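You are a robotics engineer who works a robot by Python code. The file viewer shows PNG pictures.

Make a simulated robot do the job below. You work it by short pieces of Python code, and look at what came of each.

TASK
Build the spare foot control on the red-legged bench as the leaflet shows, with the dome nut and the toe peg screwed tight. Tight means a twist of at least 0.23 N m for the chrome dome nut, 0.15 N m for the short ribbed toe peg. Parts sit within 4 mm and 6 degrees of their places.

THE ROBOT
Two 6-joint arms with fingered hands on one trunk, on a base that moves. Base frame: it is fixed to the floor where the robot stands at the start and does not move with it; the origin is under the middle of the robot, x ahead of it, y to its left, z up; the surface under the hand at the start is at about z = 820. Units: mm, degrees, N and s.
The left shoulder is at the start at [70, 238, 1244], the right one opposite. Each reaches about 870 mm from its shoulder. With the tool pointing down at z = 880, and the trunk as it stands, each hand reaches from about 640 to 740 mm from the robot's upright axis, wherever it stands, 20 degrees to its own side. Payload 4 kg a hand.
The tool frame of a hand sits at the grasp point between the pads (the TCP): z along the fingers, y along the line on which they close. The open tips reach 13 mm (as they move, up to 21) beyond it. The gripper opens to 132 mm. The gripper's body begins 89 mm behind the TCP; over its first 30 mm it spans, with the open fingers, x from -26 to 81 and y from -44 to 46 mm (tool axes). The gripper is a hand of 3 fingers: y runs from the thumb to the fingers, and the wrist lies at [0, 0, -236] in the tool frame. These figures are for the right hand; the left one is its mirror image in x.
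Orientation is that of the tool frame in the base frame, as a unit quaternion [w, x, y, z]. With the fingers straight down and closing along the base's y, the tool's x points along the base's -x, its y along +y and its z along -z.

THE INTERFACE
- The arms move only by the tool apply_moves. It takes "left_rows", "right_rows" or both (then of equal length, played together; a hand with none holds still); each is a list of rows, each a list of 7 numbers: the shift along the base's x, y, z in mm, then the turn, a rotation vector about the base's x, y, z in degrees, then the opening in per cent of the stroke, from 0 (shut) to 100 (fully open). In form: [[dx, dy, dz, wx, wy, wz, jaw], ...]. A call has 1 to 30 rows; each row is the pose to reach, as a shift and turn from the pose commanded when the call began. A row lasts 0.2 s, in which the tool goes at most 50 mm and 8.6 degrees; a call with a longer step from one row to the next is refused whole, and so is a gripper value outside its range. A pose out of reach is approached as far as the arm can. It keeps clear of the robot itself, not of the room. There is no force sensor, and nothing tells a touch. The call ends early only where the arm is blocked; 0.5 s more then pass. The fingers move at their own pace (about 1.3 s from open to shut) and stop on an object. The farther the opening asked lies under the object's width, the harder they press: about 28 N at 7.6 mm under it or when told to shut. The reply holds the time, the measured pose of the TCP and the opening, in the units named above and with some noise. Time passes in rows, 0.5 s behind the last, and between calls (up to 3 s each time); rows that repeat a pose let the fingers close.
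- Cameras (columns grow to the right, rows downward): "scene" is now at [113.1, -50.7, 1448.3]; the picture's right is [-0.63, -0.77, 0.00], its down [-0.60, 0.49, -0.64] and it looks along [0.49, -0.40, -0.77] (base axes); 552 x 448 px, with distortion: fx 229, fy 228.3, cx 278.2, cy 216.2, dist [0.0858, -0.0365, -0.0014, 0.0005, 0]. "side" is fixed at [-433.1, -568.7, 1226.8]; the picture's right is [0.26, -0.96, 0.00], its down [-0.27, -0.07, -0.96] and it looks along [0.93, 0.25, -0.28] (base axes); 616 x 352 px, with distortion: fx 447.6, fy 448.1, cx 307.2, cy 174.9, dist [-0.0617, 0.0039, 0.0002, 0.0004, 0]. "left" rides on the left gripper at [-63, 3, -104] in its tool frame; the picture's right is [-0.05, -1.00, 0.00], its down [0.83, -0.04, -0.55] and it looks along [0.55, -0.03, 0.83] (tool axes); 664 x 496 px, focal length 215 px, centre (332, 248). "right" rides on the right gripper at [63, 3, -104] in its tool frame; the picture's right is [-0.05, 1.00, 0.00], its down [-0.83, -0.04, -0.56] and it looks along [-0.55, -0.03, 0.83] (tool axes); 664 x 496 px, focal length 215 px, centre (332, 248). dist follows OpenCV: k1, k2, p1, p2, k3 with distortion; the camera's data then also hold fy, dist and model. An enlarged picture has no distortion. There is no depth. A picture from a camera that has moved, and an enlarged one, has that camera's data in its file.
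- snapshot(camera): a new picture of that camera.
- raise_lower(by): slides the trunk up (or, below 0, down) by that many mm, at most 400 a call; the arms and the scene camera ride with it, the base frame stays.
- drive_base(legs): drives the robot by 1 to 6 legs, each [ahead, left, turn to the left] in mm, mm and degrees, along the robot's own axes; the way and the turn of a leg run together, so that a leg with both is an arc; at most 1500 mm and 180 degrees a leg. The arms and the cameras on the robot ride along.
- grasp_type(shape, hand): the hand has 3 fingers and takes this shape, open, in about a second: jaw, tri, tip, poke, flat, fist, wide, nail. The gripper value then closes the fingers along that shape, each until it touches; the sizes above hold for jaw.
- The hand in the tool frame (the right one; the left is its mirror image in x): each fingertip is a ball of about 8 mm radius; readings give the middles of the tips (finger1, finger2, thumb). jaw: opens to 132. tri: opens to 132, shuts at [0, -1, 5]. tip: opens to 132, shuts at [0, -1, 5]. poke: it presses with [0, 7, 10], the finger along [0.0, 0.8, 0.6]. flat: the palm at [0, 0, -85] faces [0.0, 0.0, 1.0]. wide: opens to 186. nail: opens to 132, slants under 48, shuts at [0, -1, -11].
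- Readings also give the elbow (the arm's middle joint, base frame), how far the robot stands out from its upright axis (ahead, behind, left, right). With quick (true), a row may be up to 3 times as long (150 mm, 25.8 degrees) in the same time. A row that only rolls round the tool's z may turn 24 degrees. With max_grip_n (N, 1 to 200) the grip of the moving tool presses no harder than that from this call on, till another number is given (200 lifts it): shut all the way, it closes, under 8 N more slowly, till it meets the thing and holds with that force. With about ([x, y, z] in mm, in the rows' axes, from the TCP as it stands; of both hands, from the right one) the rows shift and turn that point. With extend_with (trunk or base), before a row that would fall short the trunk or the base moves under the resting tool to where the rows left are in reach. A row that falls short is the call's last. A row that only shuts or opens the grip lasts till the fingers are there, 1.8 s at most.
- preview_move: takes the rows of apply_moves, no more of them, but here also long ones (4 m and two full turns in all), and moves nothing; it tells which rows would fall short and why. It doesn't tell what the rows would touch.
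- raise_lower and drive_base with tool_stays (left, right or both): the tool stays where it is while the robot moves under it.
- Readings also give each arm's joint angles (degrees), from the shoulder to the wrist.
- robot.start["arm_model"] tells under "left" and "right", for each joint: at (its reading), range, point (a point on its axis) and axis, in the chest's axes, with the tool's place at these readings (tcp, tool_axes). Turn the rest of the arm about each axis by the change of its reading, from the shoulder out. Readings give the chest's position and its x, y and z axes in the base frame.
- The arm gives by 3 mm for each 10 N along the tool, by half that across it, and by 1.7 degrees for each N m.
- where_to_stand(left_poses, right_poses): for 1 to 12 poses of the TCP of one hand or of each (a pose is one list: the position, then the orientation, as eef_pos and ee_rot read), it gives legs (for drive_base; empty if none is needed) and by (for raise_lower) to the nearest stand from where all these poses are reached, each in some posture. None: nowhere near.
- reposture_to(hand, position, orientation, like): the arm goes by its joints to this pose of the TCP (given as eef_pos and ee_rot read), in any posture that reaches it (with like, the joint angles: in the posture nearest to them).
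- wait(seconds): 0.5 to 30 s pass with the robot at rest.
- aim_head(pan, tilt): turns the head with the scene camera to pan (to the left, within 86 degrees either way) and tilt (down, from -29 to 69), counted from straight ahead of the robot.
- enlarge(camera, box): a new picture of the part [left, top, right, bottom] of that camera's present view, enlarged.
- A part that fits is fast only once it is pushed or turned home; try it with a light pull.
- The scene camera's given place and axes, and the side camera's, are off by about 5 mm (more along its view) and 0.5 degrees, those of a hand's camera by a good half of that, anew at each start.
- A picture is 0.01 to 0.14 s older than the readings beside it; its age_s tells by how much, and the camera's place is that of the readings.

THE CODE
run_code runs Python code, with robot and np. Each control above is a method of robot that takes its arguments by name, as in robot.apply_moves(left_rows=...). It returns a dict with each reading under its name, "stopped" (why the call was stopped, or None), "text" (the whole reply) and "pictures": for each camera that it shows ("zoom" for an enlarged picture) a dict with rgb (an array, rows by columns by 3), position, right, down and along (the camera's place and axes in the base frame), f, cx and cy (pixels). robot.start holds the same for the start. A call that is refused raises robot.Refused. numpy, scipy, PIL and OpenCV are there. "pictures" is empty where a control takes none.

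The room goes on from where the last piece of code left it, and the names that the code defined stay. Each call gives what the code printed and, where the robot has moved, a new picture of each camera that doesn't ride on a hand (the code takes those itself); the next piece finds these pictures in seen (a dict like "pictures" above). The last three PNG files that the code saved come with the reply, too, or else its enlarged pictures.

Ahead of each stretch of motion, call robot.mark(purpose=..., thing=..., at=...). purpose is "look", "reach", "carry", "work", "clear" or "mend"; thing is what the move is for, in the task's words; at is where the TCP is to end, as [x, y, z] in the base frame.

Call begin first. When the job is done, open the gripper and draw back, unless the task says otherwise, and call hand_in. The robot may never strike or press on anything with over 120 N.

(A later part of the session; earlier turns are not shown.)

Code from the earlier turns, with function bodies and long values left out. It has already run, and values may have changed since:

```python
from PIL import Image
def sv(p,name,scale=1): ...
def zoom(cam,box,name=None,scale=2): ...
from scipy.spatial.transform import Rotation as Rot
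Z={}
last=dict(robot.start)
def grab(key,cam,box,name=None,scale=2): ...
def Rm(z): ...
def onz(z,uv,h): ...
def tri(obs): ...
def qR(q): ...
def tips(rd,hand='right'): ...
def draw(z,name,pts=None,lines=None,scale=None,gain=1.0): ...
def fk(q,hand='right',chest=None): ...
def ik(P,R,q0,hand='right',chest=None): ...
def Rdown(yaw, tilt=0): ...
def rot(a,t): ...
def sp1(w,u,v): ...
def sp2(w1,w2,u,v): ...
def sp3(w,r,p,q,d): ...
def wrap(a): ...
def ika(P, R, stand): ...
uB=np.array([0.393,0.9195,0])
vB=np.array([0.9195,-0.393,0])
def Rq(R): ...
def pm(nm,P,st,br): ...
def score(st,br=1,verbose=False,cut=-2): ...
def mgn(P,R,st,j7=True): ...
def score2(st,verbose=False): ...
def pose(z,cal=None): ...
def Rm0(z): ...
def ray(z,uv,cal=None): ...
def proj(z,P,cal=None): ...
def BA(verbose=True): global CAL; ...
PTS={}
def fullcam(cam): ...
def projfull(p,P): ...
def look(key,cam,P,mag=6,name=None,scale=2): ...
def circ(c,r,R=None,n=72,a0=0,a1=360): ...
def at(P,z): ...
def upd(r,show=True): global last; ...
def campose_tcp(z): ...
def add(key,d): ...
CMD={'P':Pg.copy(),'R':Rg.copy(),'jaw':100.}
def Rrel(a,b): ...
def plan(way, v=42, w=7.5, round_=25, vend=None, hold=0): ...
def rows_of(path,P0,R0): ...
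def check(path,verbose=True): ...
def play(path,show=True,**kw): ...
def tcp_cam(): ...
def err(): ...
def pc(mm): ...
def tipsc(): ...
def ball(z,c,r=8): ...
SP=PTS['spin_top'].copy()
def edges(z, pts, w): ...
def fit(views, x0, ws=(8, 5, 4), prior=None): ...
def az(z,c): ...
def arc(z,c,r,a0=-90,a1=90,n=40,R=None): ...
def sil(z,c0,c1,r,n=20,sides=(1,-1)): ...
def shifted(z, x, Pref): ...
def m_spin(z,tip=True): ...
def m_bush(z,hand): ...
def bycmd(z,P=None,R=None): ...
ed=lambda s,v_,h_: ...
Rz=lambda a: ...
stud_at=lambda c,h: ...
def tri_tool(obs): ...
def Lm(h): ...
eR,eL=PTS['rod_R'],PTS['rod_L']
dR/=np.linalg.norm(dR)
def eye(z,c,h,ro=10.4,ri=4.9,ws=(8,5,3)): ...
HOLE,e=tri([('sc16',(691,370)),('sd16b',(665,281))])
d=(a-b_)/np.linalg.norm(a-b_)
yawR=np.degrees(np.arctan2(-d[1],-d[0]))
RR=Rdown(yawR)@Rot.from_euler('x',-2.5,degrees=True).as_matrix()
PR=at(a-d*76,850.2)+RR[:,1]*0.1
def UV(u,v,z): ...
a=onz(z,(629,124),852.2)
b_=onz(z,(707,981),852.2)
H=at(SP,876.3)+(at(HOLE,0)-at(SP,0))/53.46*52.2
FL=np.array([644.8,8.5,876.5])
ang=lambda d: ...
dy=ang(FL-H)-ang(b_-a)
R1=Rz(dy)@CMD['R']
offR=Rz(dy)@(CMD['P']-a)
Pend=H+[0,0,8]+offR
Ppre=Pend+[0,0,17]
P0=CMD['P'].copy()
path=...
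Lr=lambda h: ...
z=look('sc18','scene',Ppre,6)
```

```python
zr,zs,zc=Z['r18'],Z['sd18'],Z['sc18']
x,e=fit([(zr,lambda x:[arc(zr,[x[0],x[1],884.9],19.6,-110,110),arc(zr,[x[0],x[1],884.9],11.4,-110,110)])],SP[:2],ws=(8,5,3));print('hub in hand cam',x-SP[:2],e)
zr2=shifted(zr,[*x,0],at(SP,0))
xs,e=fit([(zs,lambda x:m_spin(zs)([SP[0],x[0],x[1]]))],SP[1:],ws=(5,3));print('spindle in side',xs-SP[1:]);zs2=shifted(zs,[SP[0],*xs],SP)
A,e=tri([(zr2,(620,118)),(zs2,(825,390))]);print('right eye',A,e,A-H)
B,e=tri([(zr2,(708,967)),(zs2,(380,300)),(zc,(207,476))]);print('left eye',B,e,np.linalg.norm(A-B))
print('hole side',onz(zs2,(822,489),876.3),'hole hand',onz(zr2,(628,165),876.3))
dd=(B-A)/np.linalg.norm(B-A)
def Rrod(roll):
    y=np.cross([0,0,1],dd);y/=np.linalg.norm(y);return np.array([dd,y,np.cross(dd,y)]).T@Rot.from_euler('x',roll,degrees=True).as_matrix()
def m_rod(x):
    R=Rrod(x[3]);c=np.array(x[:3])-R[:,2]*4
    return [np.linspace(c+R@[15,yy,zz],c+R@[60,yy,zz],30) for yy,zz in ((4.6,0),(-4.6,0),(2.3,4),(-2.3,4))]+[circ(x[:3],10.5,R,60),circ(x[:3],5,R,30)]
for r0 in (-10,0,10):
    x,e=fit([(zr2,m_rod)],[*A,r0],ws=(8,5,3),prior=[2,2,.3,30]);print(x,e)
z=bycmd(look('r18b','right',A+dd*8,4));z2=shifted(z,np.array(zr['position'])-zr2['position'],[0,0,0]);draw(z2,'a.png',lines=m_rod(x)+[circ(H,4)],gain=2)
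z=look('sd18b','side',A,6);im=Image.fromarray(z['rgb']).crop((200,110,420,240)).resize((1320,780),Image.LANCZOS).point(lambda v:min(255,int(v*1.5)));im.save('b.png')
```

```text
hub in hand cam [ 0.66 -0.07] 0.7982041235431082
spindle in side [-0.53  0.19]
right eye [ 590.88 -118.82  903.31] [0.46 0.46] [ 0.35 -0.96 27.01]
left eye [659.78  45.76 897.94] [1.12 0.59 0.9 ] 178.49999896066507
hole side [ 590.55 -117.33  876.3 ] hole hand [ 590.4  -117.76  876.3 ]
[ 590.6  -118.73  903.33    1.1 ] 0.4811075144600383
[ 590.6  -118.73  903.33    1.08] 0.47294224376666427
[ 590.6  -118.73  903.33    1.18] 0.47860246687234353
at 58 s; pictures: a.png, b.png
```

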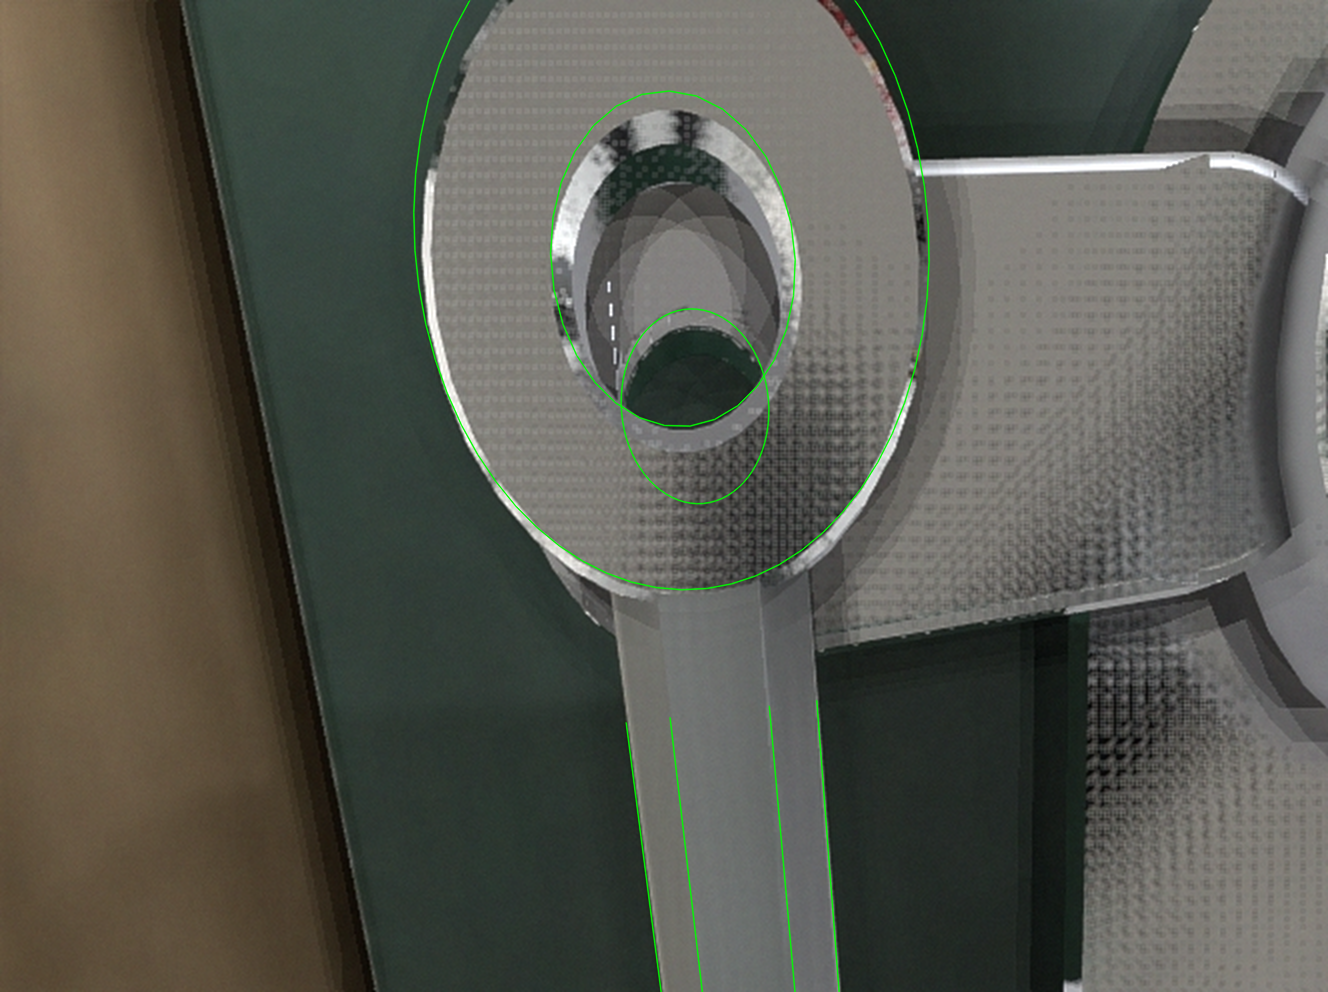

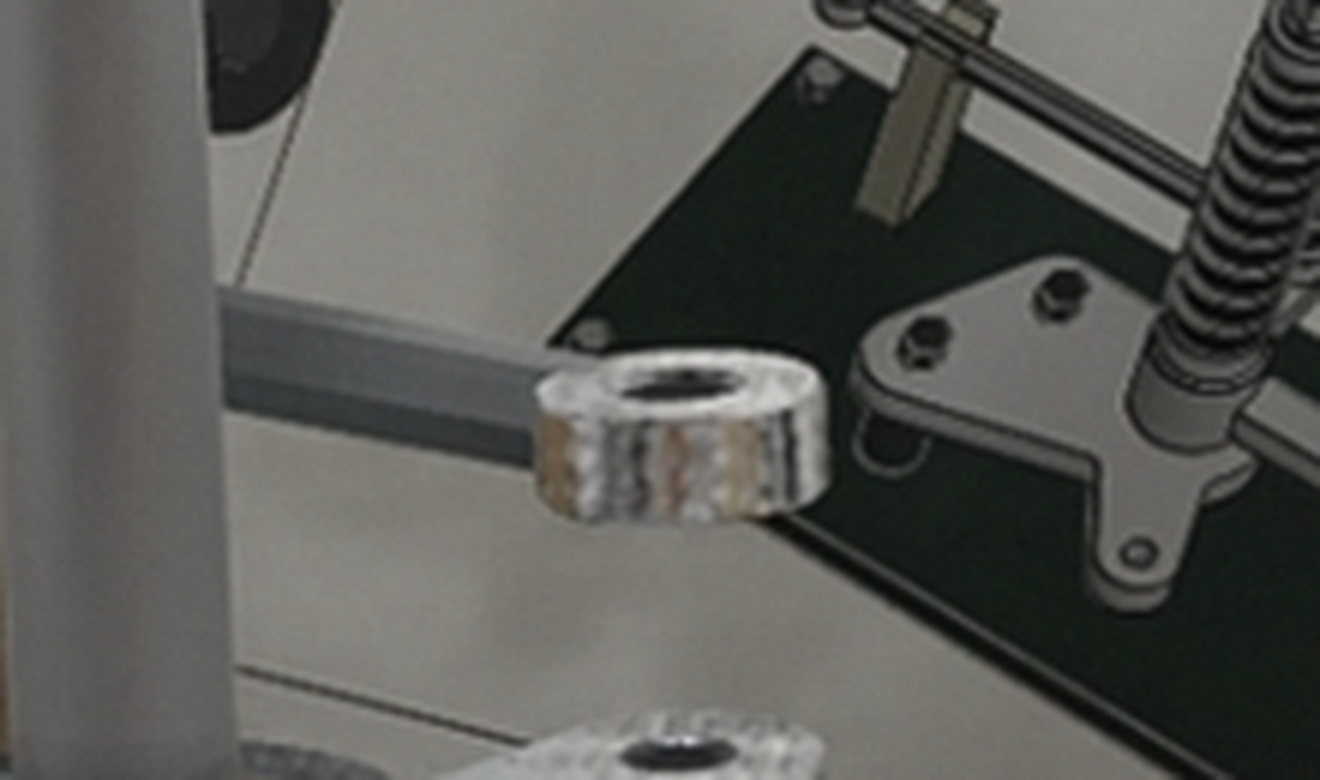

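```python
A2=np.array([590.75,-118.4,903.3])
dt=at(FL+[0.2,-0.1,0],0)-at(H,0);dt/=np.linalg.norm(dt)
dd=(B-A2)/np.linalg.norm(B-A2)
ax=np.cross(dd,dt);Rc=Rot.from_rotvec(ax/np.linalg.norm(ax)*np.arcsin(np.linalg.norm(ax))).as_matrix();print(np.degrees(Rrel(np.eye(3),Rc)))
R2=Rc@CMD['R'];off2=Rc@(CMD['P']-A2)
Pend=H+[0,0,8.3]+off2
path=plan([(Pend+[0,0,12],R2),(Pend,R2)],v=[5,4],w=1.5);check(path)
play(path);err()
z=bycmd(grab('r19','right',[130,0,530,350])); draw(z,'b.png',gain=1.5)
z=bycmd(look('r19b','right',H+dt*6,4));draw(z,'a.png',gain=2)
z=look('sd19','side',Pend,5); draw(z,'c.png',lines=Lr(0),gain=1.4)
```

```text
[ 1.58 -0.68 -0.53]
rows 7 worst margin (17.4, 0, array([  38.82,   -5.57,    0.  ,   46.92,   -2.43,  -87.66, -139.49])) end q [  38.73   -5.01    0.     44.26   -0.92  -84.   -139.52] max step 1.2
t 59.9 stopped None pos [622.6, -46.8, 883.4] rot [0.0, -0.536, 0.844, 0.025] w 3.8
  tips [[11.5, 9.3, 6.9], [-12.1, 10.2, 4.7], [-0.1, -11.1, 3.9]] q [38.3, -5.3, 0.0, 45.6, -1.4, -84.8, -139.5] chest [2.1, 2.2, 1415.5]
  cam-based TCP [621.45 -45.53 885.42] err [-0.76  1.65  2.49] rot err [-0.2  -0.03  0.05]
at 60 s; pictures: scene, side, b.png, a.png, c.png
```

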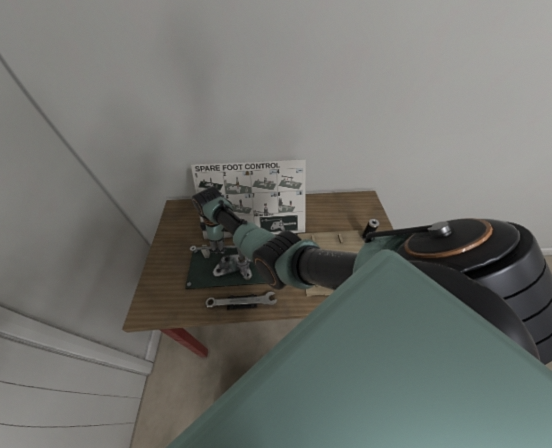

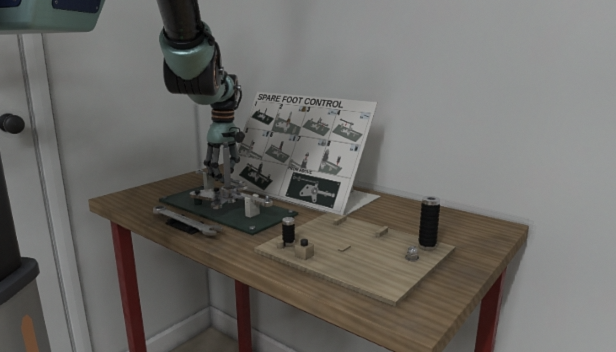

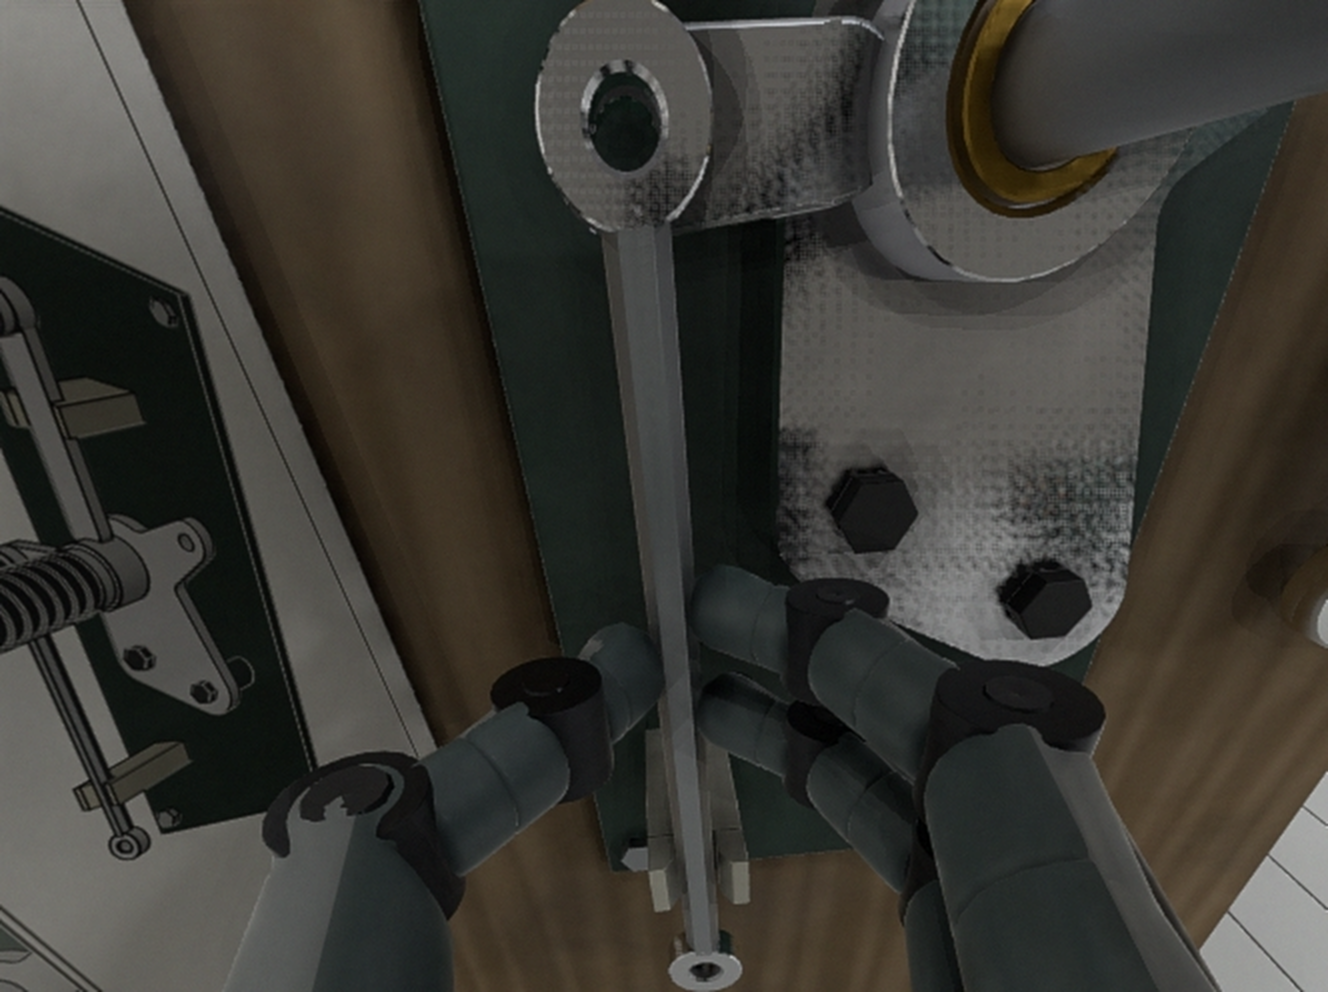

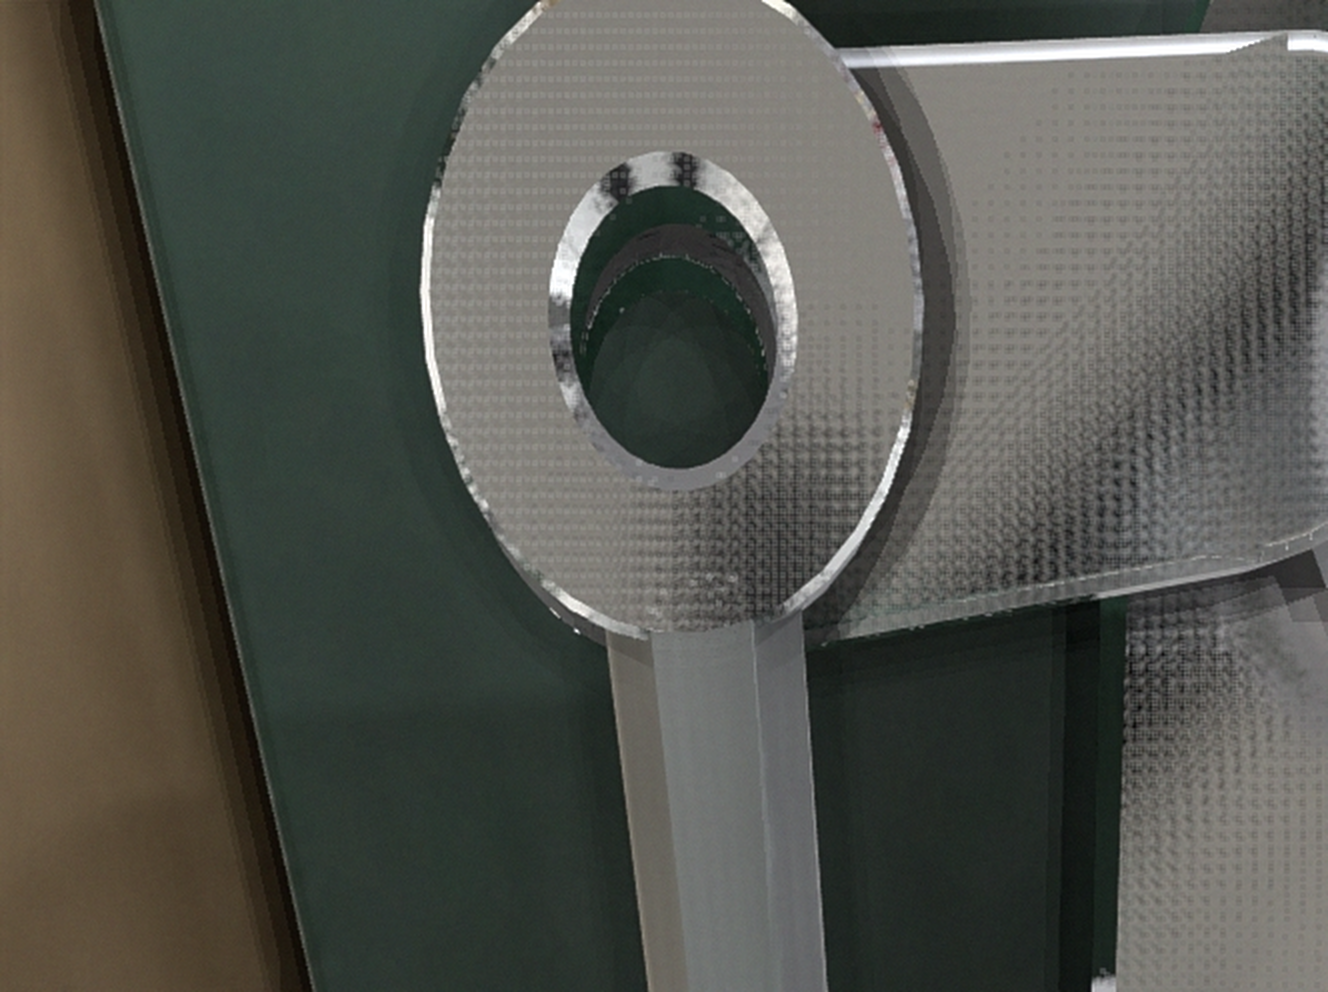

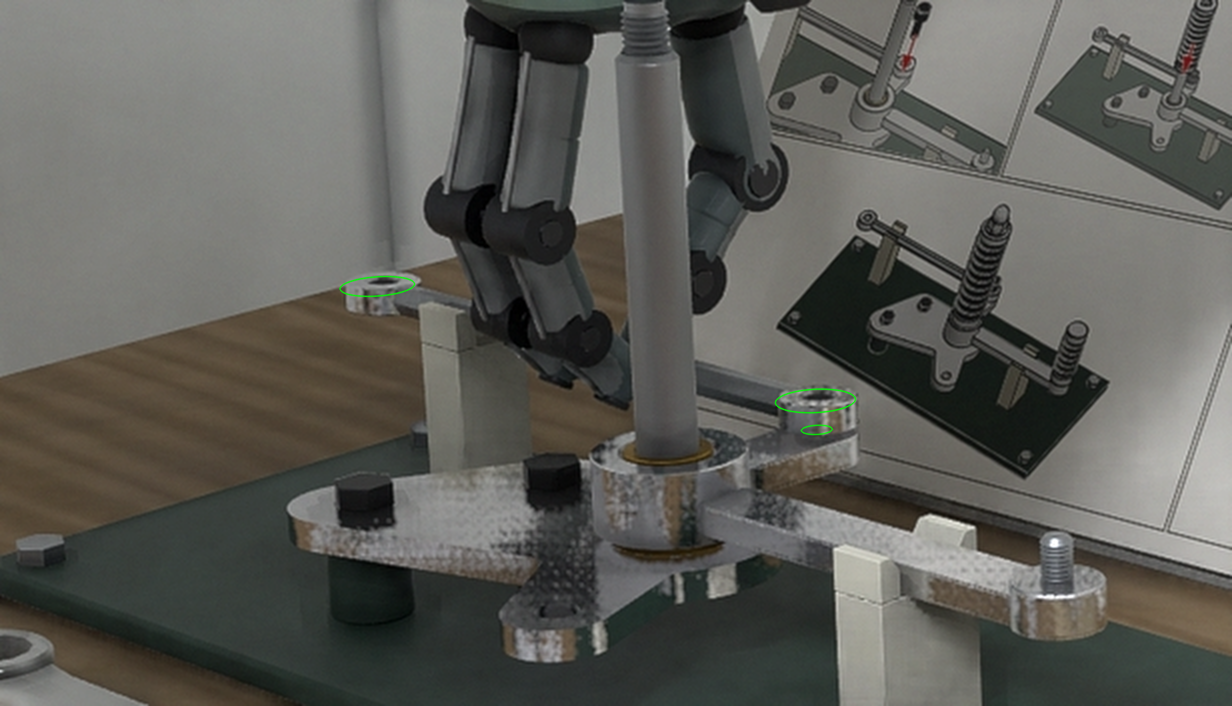

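```python
P0=CMD['P']+dt*0.3-[0,0,1.1];R_=CMD['R'].copy()
play([(P0,R_,0),(P0,R_,0)],show=False)
robot.mark(purpose='clear',thing='rod',at=(P0+[0,0,140]).tolist())
play([(P0,R_,pc(27))],show=False)
path=plan([(P0+[0,0,15],R_),(P0+[0,0,70],R_)],v=[12,28]);check(path);play(path,show=False)
z=bycmd(look('r20','right',H+dt*6,5));draw(z,'a.png',gain=2)
z=look('sd20','side',H+dt*60,5); draw(z,'b.png',lines=Lr(0),gain=1.4)
```

```text
rows 6 worst margin (17.4, 5, array([  37.12,   -5.63,    0.  ,   59.5 ,   -1.5 ,  -97.64, -139.54])) end q [  37.12   -5.63    0.     59.5    -1.5   -97.64 -139.54] max step 4.6
at 64 s; pictures: scene, side, a.png, b.png
```

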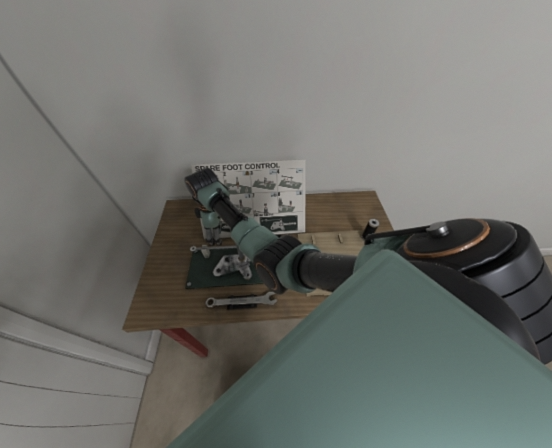

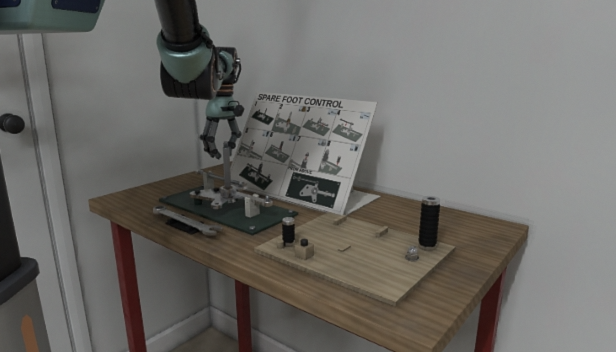

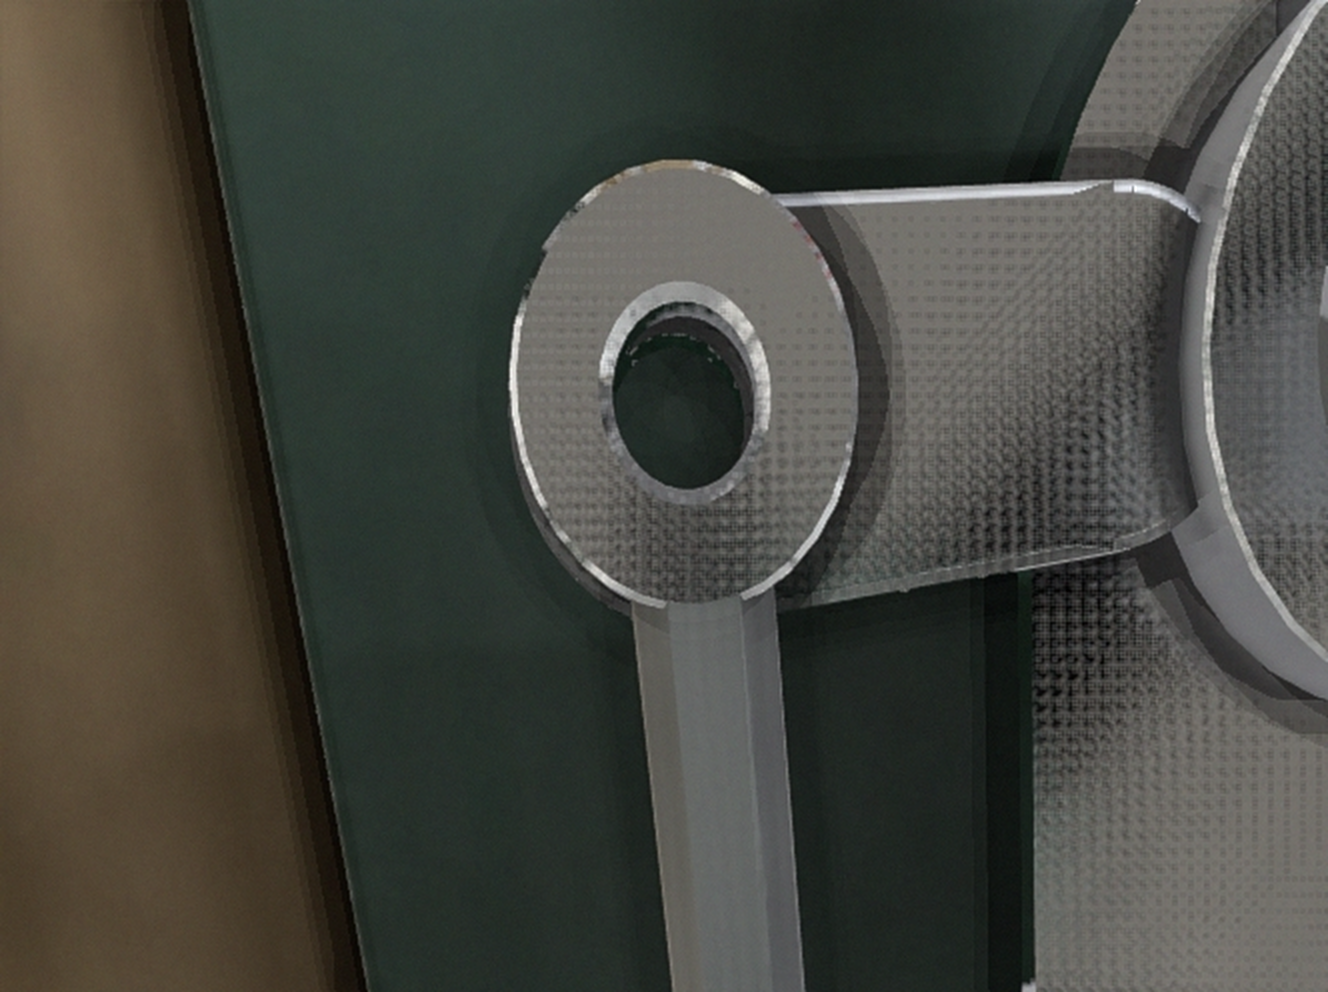

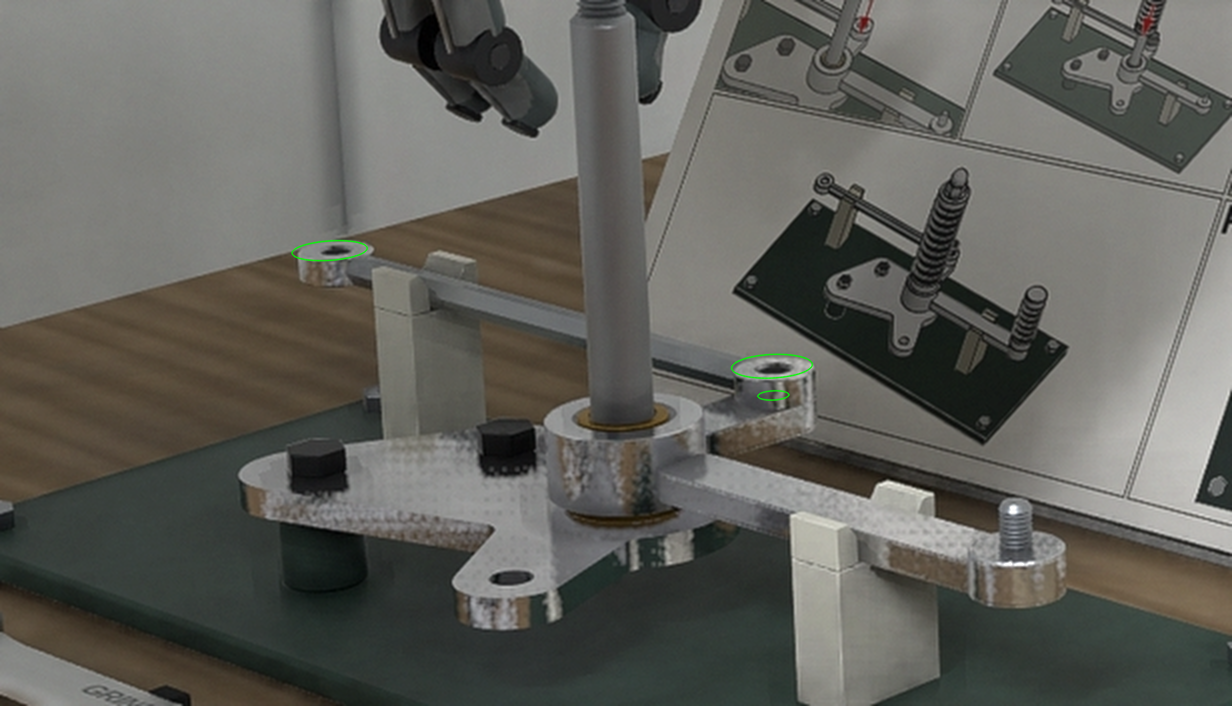

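```python
pin=PTS['pin_top'].copy();print(pin)
RP=Rdown(-113)@Rot.from_euler('x',-2.5,degrees=True).as_matrix()
PP=at(pin,867)-RP[:,1]*3
robot.mark(purpose='reach',thing='pin',at=PP.tolist())
c0=last['chest position'][2]
r=upd(robot.raise_lower(by=72));CMD['P']=CMD['P']+[0,0,last['chest position'][2]-c0];print(CMD['P'])
path=plan([([530,-170,1024],Rdown(10)),([385,-305,955],Rdown(-75)),(PP+[3,3,45],RP,pc(28)),(PP+[0,0,24],RP)],v=[40,42,35,14],w=8.2);check(path)
play(path);err()
z=bycmd(look('r21','right',at(pin,872),3)); draw(z,'a.png',lines=[circ(pin,7.5),circ(pin-[0,0,10],7.5)],gain=1.4)
z=look('sd21','side',at(pin,875),6); draw(z,'b.png',list(tipsc()),lines=[circ(pin,7.5),circ(pin-[0,0,10],7.5)],gain=1.4)
```

```text
[ 328.07 -355.68  866.35]
t 65.5 stopped None pos [622.8, -48.1, 1023.3] rot [0.0, -0.536, 0.844, 0.024] w 26.5
  tips [[11.9, 21.0, 4.9], [-12.2, 21.0, 5.2], [-0.6, -22.7, 4.5]] q [36.7, -5.8, 0.0, 60.7, -1.9, -98.2, -139.7] chest [3.3, 3.0, 1487.0]
[ 622.33  -46.9  1023.33]
rows 26 worst margin (6.3, 7, array([  13.18,    7.22,    0.  ,   95.52,    7.57, -108.71,  -86.68])) end q [-35.06  40.68   0.   105.5   33.45 -65.53  46.51] max step 9.3
t 71.1 stopped None pos [325.1, -357.1, 892.5] rot [0.017, 0.835, 0.551, 0.011] w 27.0
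  tips [[11.9, 21.9, 5.2], [-12.2, 21.0, 5.2], [-0.6, -22.7, 4.5]] q [-34.9, 40.7, 0.0, 105.9, 33.5, -66.2, 46.8] chest [0.7, -0.5, 1487.3]
  cam-based TCP [ 323.85 -355.64  891.94] err [-1.45 -1.13  1.07] rot err [ 0.04  0.29 -0.16]
at 71 s; pictures: scene, side, a.png, b.png
```

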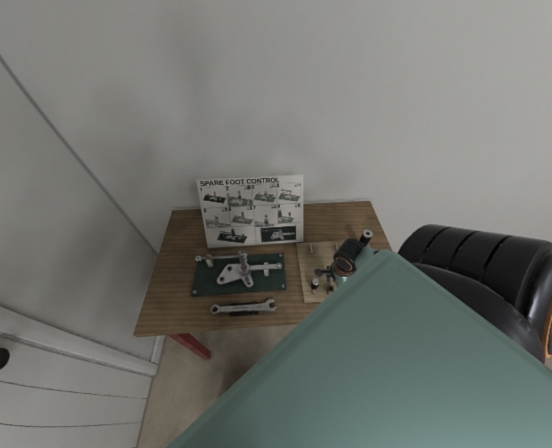

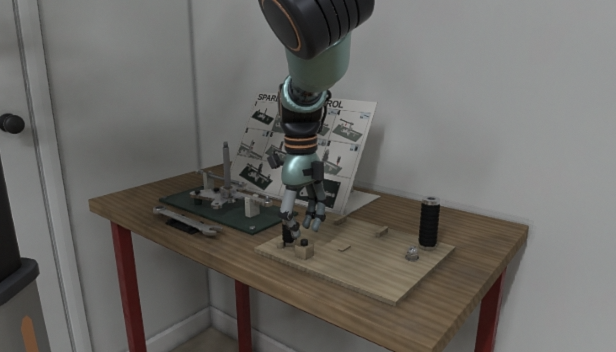

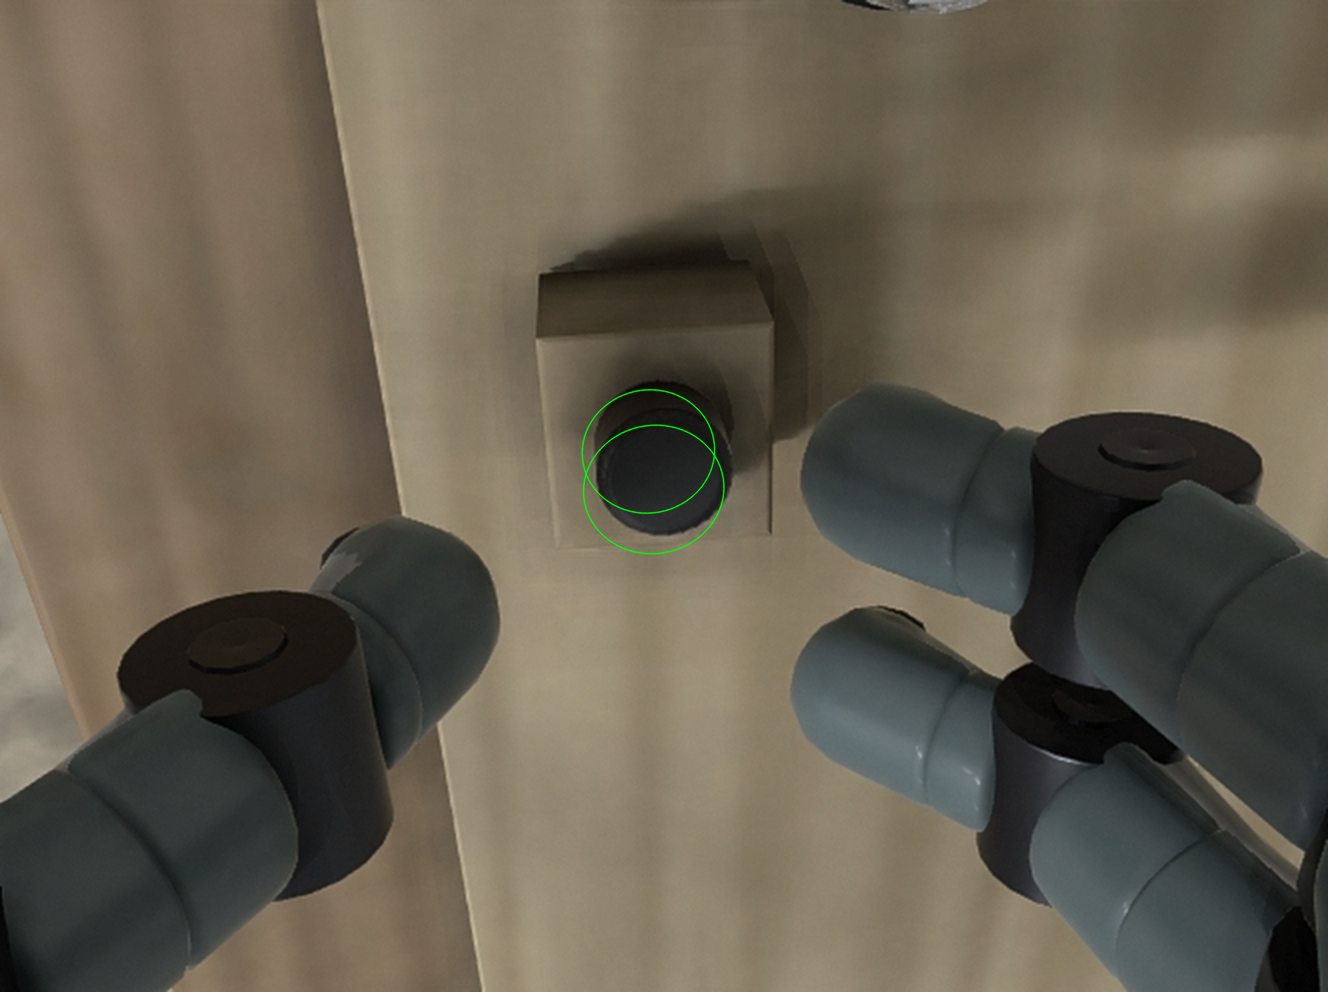

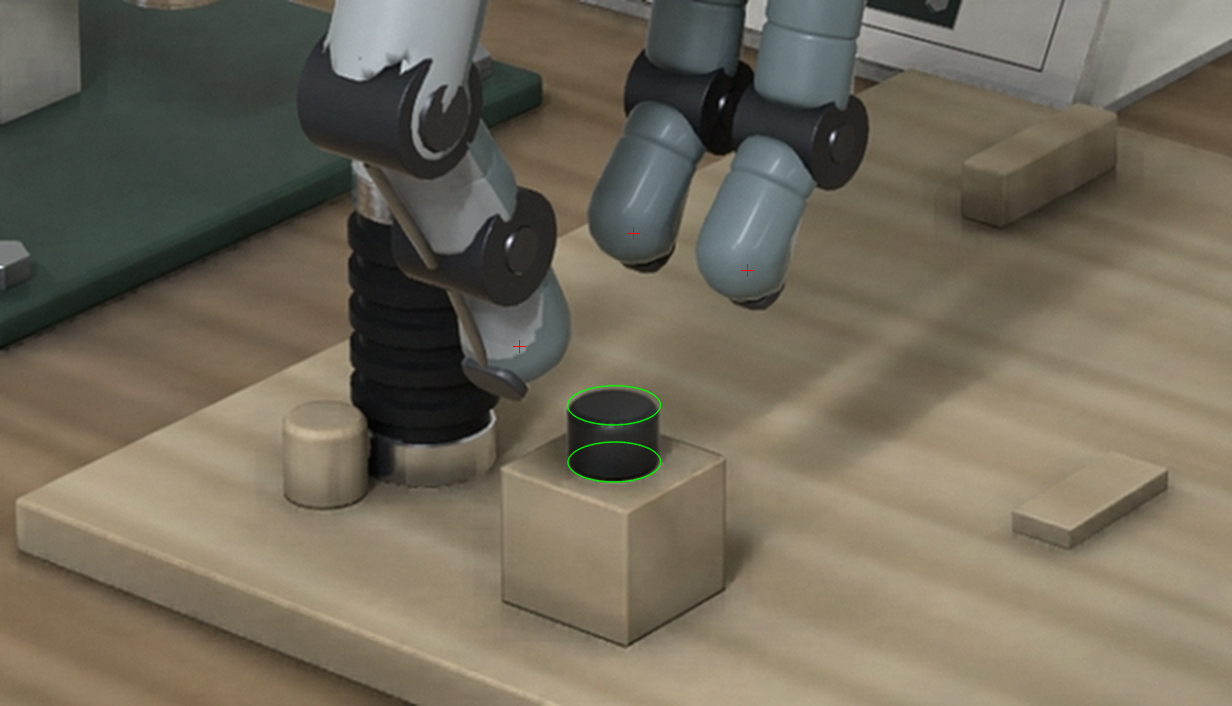

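```python
zr,zs=Z['r21'],Z['sd21']
pz=865.9
x=onz(zr,(665,472),pz);print('pin by hand cam',x-pin)
zr2=shifted(zr,x,at(pin,pz))
TT=[]
for nm,a,b_ in [('f1',(885,466),(632,220)),('f2',(868,684),(742,257)),('th',(415,600),(521,328))]:
    P,e=tri([(zr2,a),(zs,b_)]);TT.append(P);print(nm,P,e,'rel pin (tool axes)',Rdown(-113).T@(P-at(pin,856)),'dist',np.linalg.norm(P-pose(zr2)[0]))
print(CMD['P'],onz(zs,(626,510),856),[tri([(zr2,a),(zs,b_)]) for a,b_ in [((538,339),(502,468)),((773,321),(667,434)),((556,547),(627,510)),((771,534),(725,455))]])
```

```text
pin by hand cam [ 1.98  1.2  -0.45]
f1 [ 348.46 -353.31  889.96] [0.01 0.01] rel pin (tool axes) [ 10.14  17.85 -33.96] dist 114.86299054078667
f2 [ 339.14 -374.28  889.55] [0.04 0.04] rel pin (tool axes) [-12.79  17.46 -33.55] dist 126.39226599848725
th [ 305.31 -346.82  888.46] [0.22 0.22] rel pin (tool axes) [ -0.74 -24.41 -32.46] dist 120.08737525338476
[ 325.31 -354.5   890.87] [ 312.03 -362.11  856.  ] [(array([ 321.2 , -339.24,  856.46]), array([0.4, 0.4])), (array([ 346.25, -355.53,  851.29]), array([4.36, 4.36])), (array([ 311.23, -362.54,  856.44]), array([0.05, 0.05])), (array([ 334.5 , -372.68,  856.6 ]), array([0.06, 0.06]))]
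at 71 s; pictures: none, as the robot has not moved
```

```python
RP=Rdown(-113)@Rot.from_euler('x',-1.0,degrees=True).as_matrix()
PP=at(CMD['P'],867.2)+RP[:,0]*1.1+RP[:,1]*0.2
path=plan([(PP+[0,0,12],RP,pc(14)),(PP,RP,pc(14))],v=[6,5],w=2);check(path)
play(path);err()
z=bycmd(look('r22','right',at(pin,866),4)); draw(z,'a.png',gain=1.6)
z=look('sd22','side',at(pin,870),6); draw(z,'b.png',gain=1.6)
```

```text
rows 7 worst margin (32.0, 0, array([-33.99,  39.5 ,   0.  , 105.03,  32.91, -66.47,  45.77])) end q [-30.77  35.53   0.    99.66  32.11 -66.55  41.19] max step 1.4
t 73.6 stopped None pos [324.9, -355.2, 867.8] rot [0.007, 0.834, 0.552, 0.004] w 14.4
  tips [[11.9, 14.8, 4.9], [-12.1, 14.7, 5.2], [0.0, -15.4, 4.3]] q [-31.3, 36.1, 0.0, 100.2, 32.3, -66.4, 41.7] chest [0.7, -0.5, 1487.3]
  cam-based TCP [ 324.28 -354.92  868.78] err [-1.65 -1.35  1.58] rot err [-0.05  0.14  0.01]
at 74 s; pictures: scene, side, a.png, b.png
```

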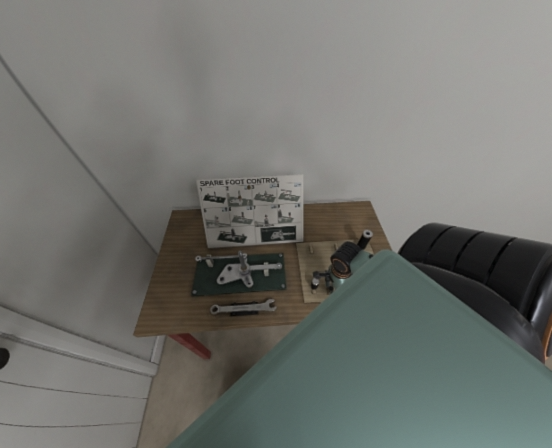

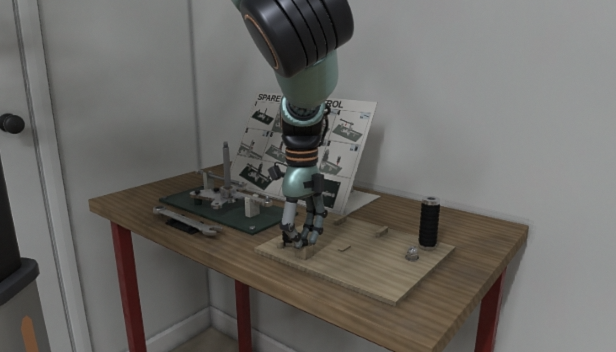

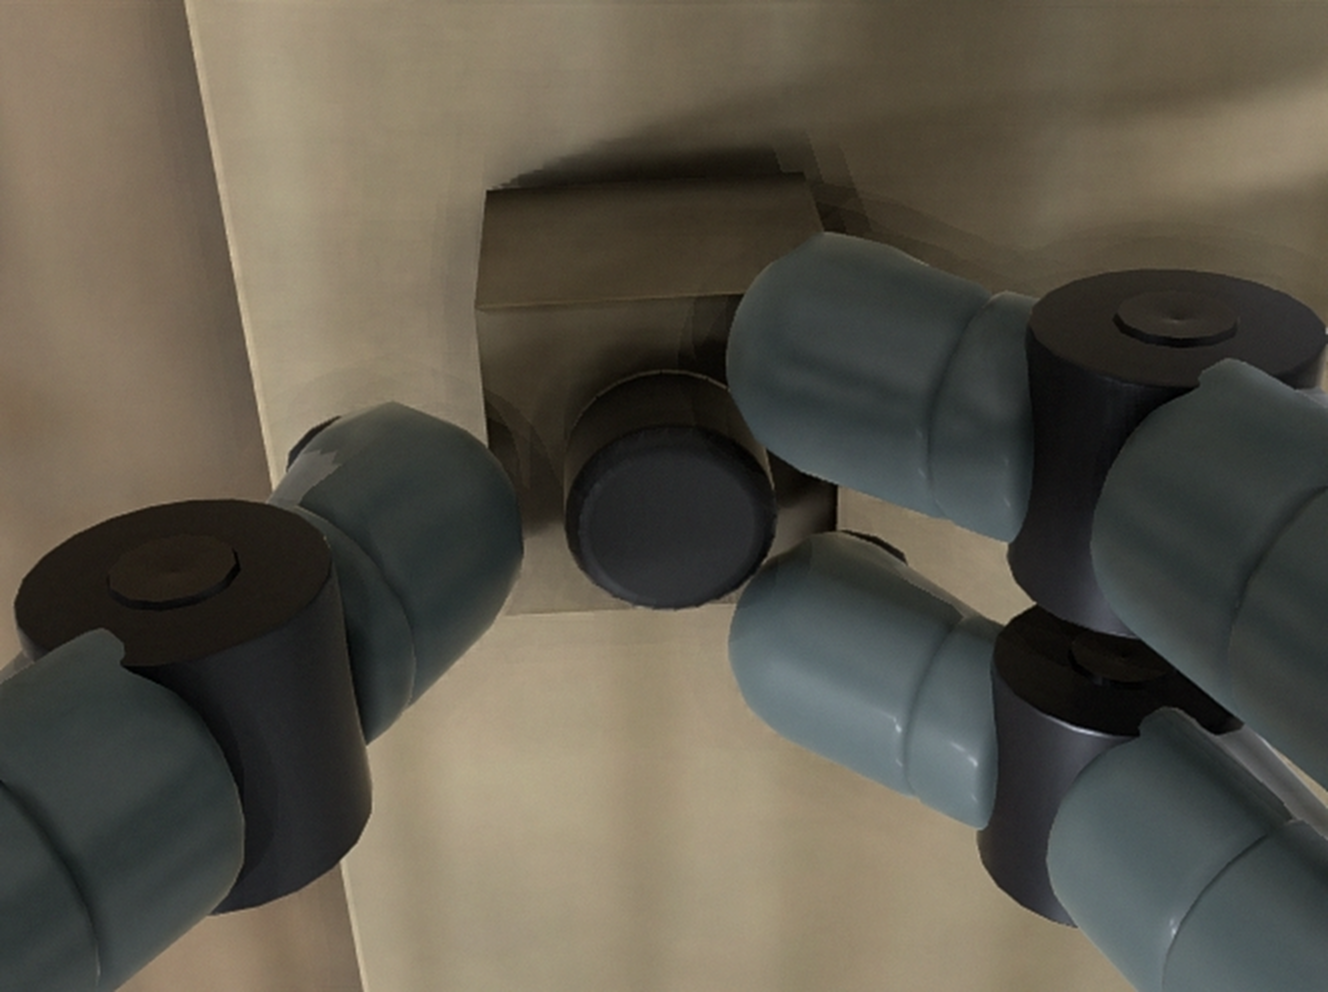

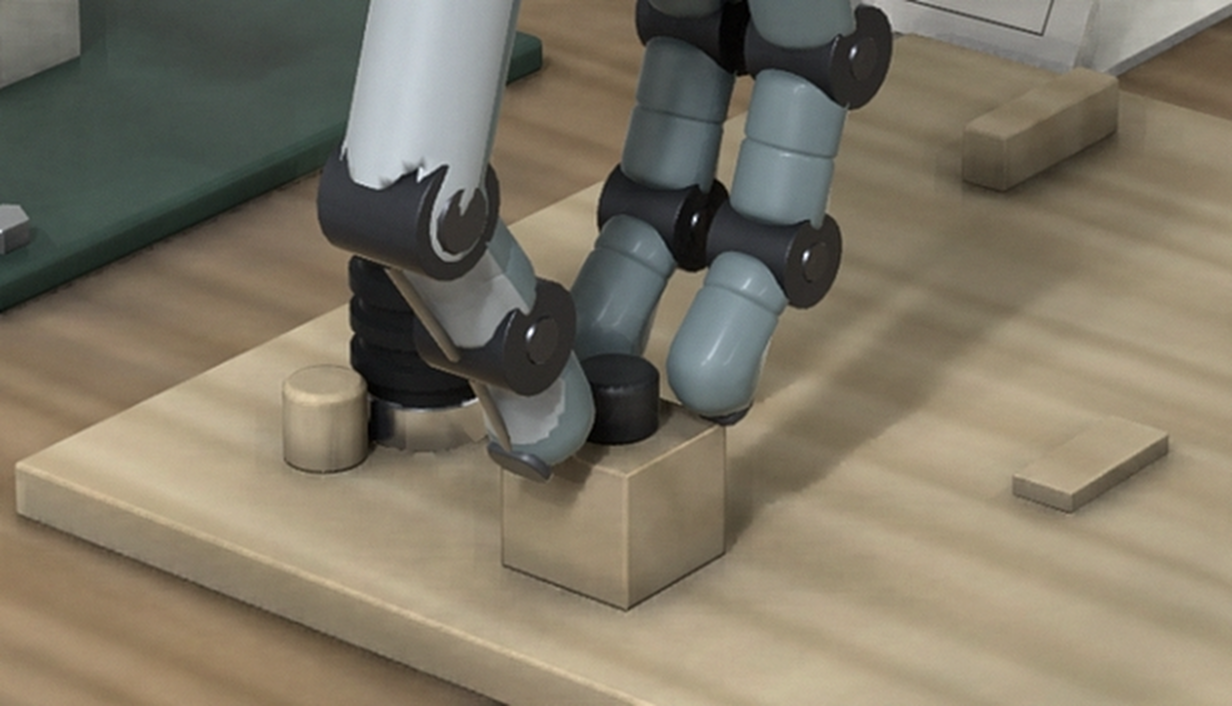

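```python
PP=CMD['P']-[0,0,1.1]
play([(PP,RP,pc(14)),(PP,RP,0),(PP,RP,0)],max_grip_n=9);err()
z=bycmd(look('r23','right',at(pin,866),4)); draw(z,'a.png',gain=1.6)
z=look('sd23','side',at(pin,870),6); draw(z,'b.png',gain=1.6)
```

```text
t 74.9 stopped None pos [326.1, -354.3, 868.5] rot [0.009, 0.834, 0.552, 0.004] w 4.9
  tips [[11.5, 9.0, 4.7], [-12.2, 11.7, 4.6], [-0.3, -10.2, 3.6]] q [-31.2, 36.0, 0.0, 100.1, 32.2, -66.3, 41.6] chest [0.5, -0.3, 1487.3]
  cam-based TCP [ 325.57 -354.22  868.55] err [-0.36 -0.65  2.45] rot err [-0.02 -0.06 -0.07]
at 75 s; pictures: scene, side, a.png, b.png
```

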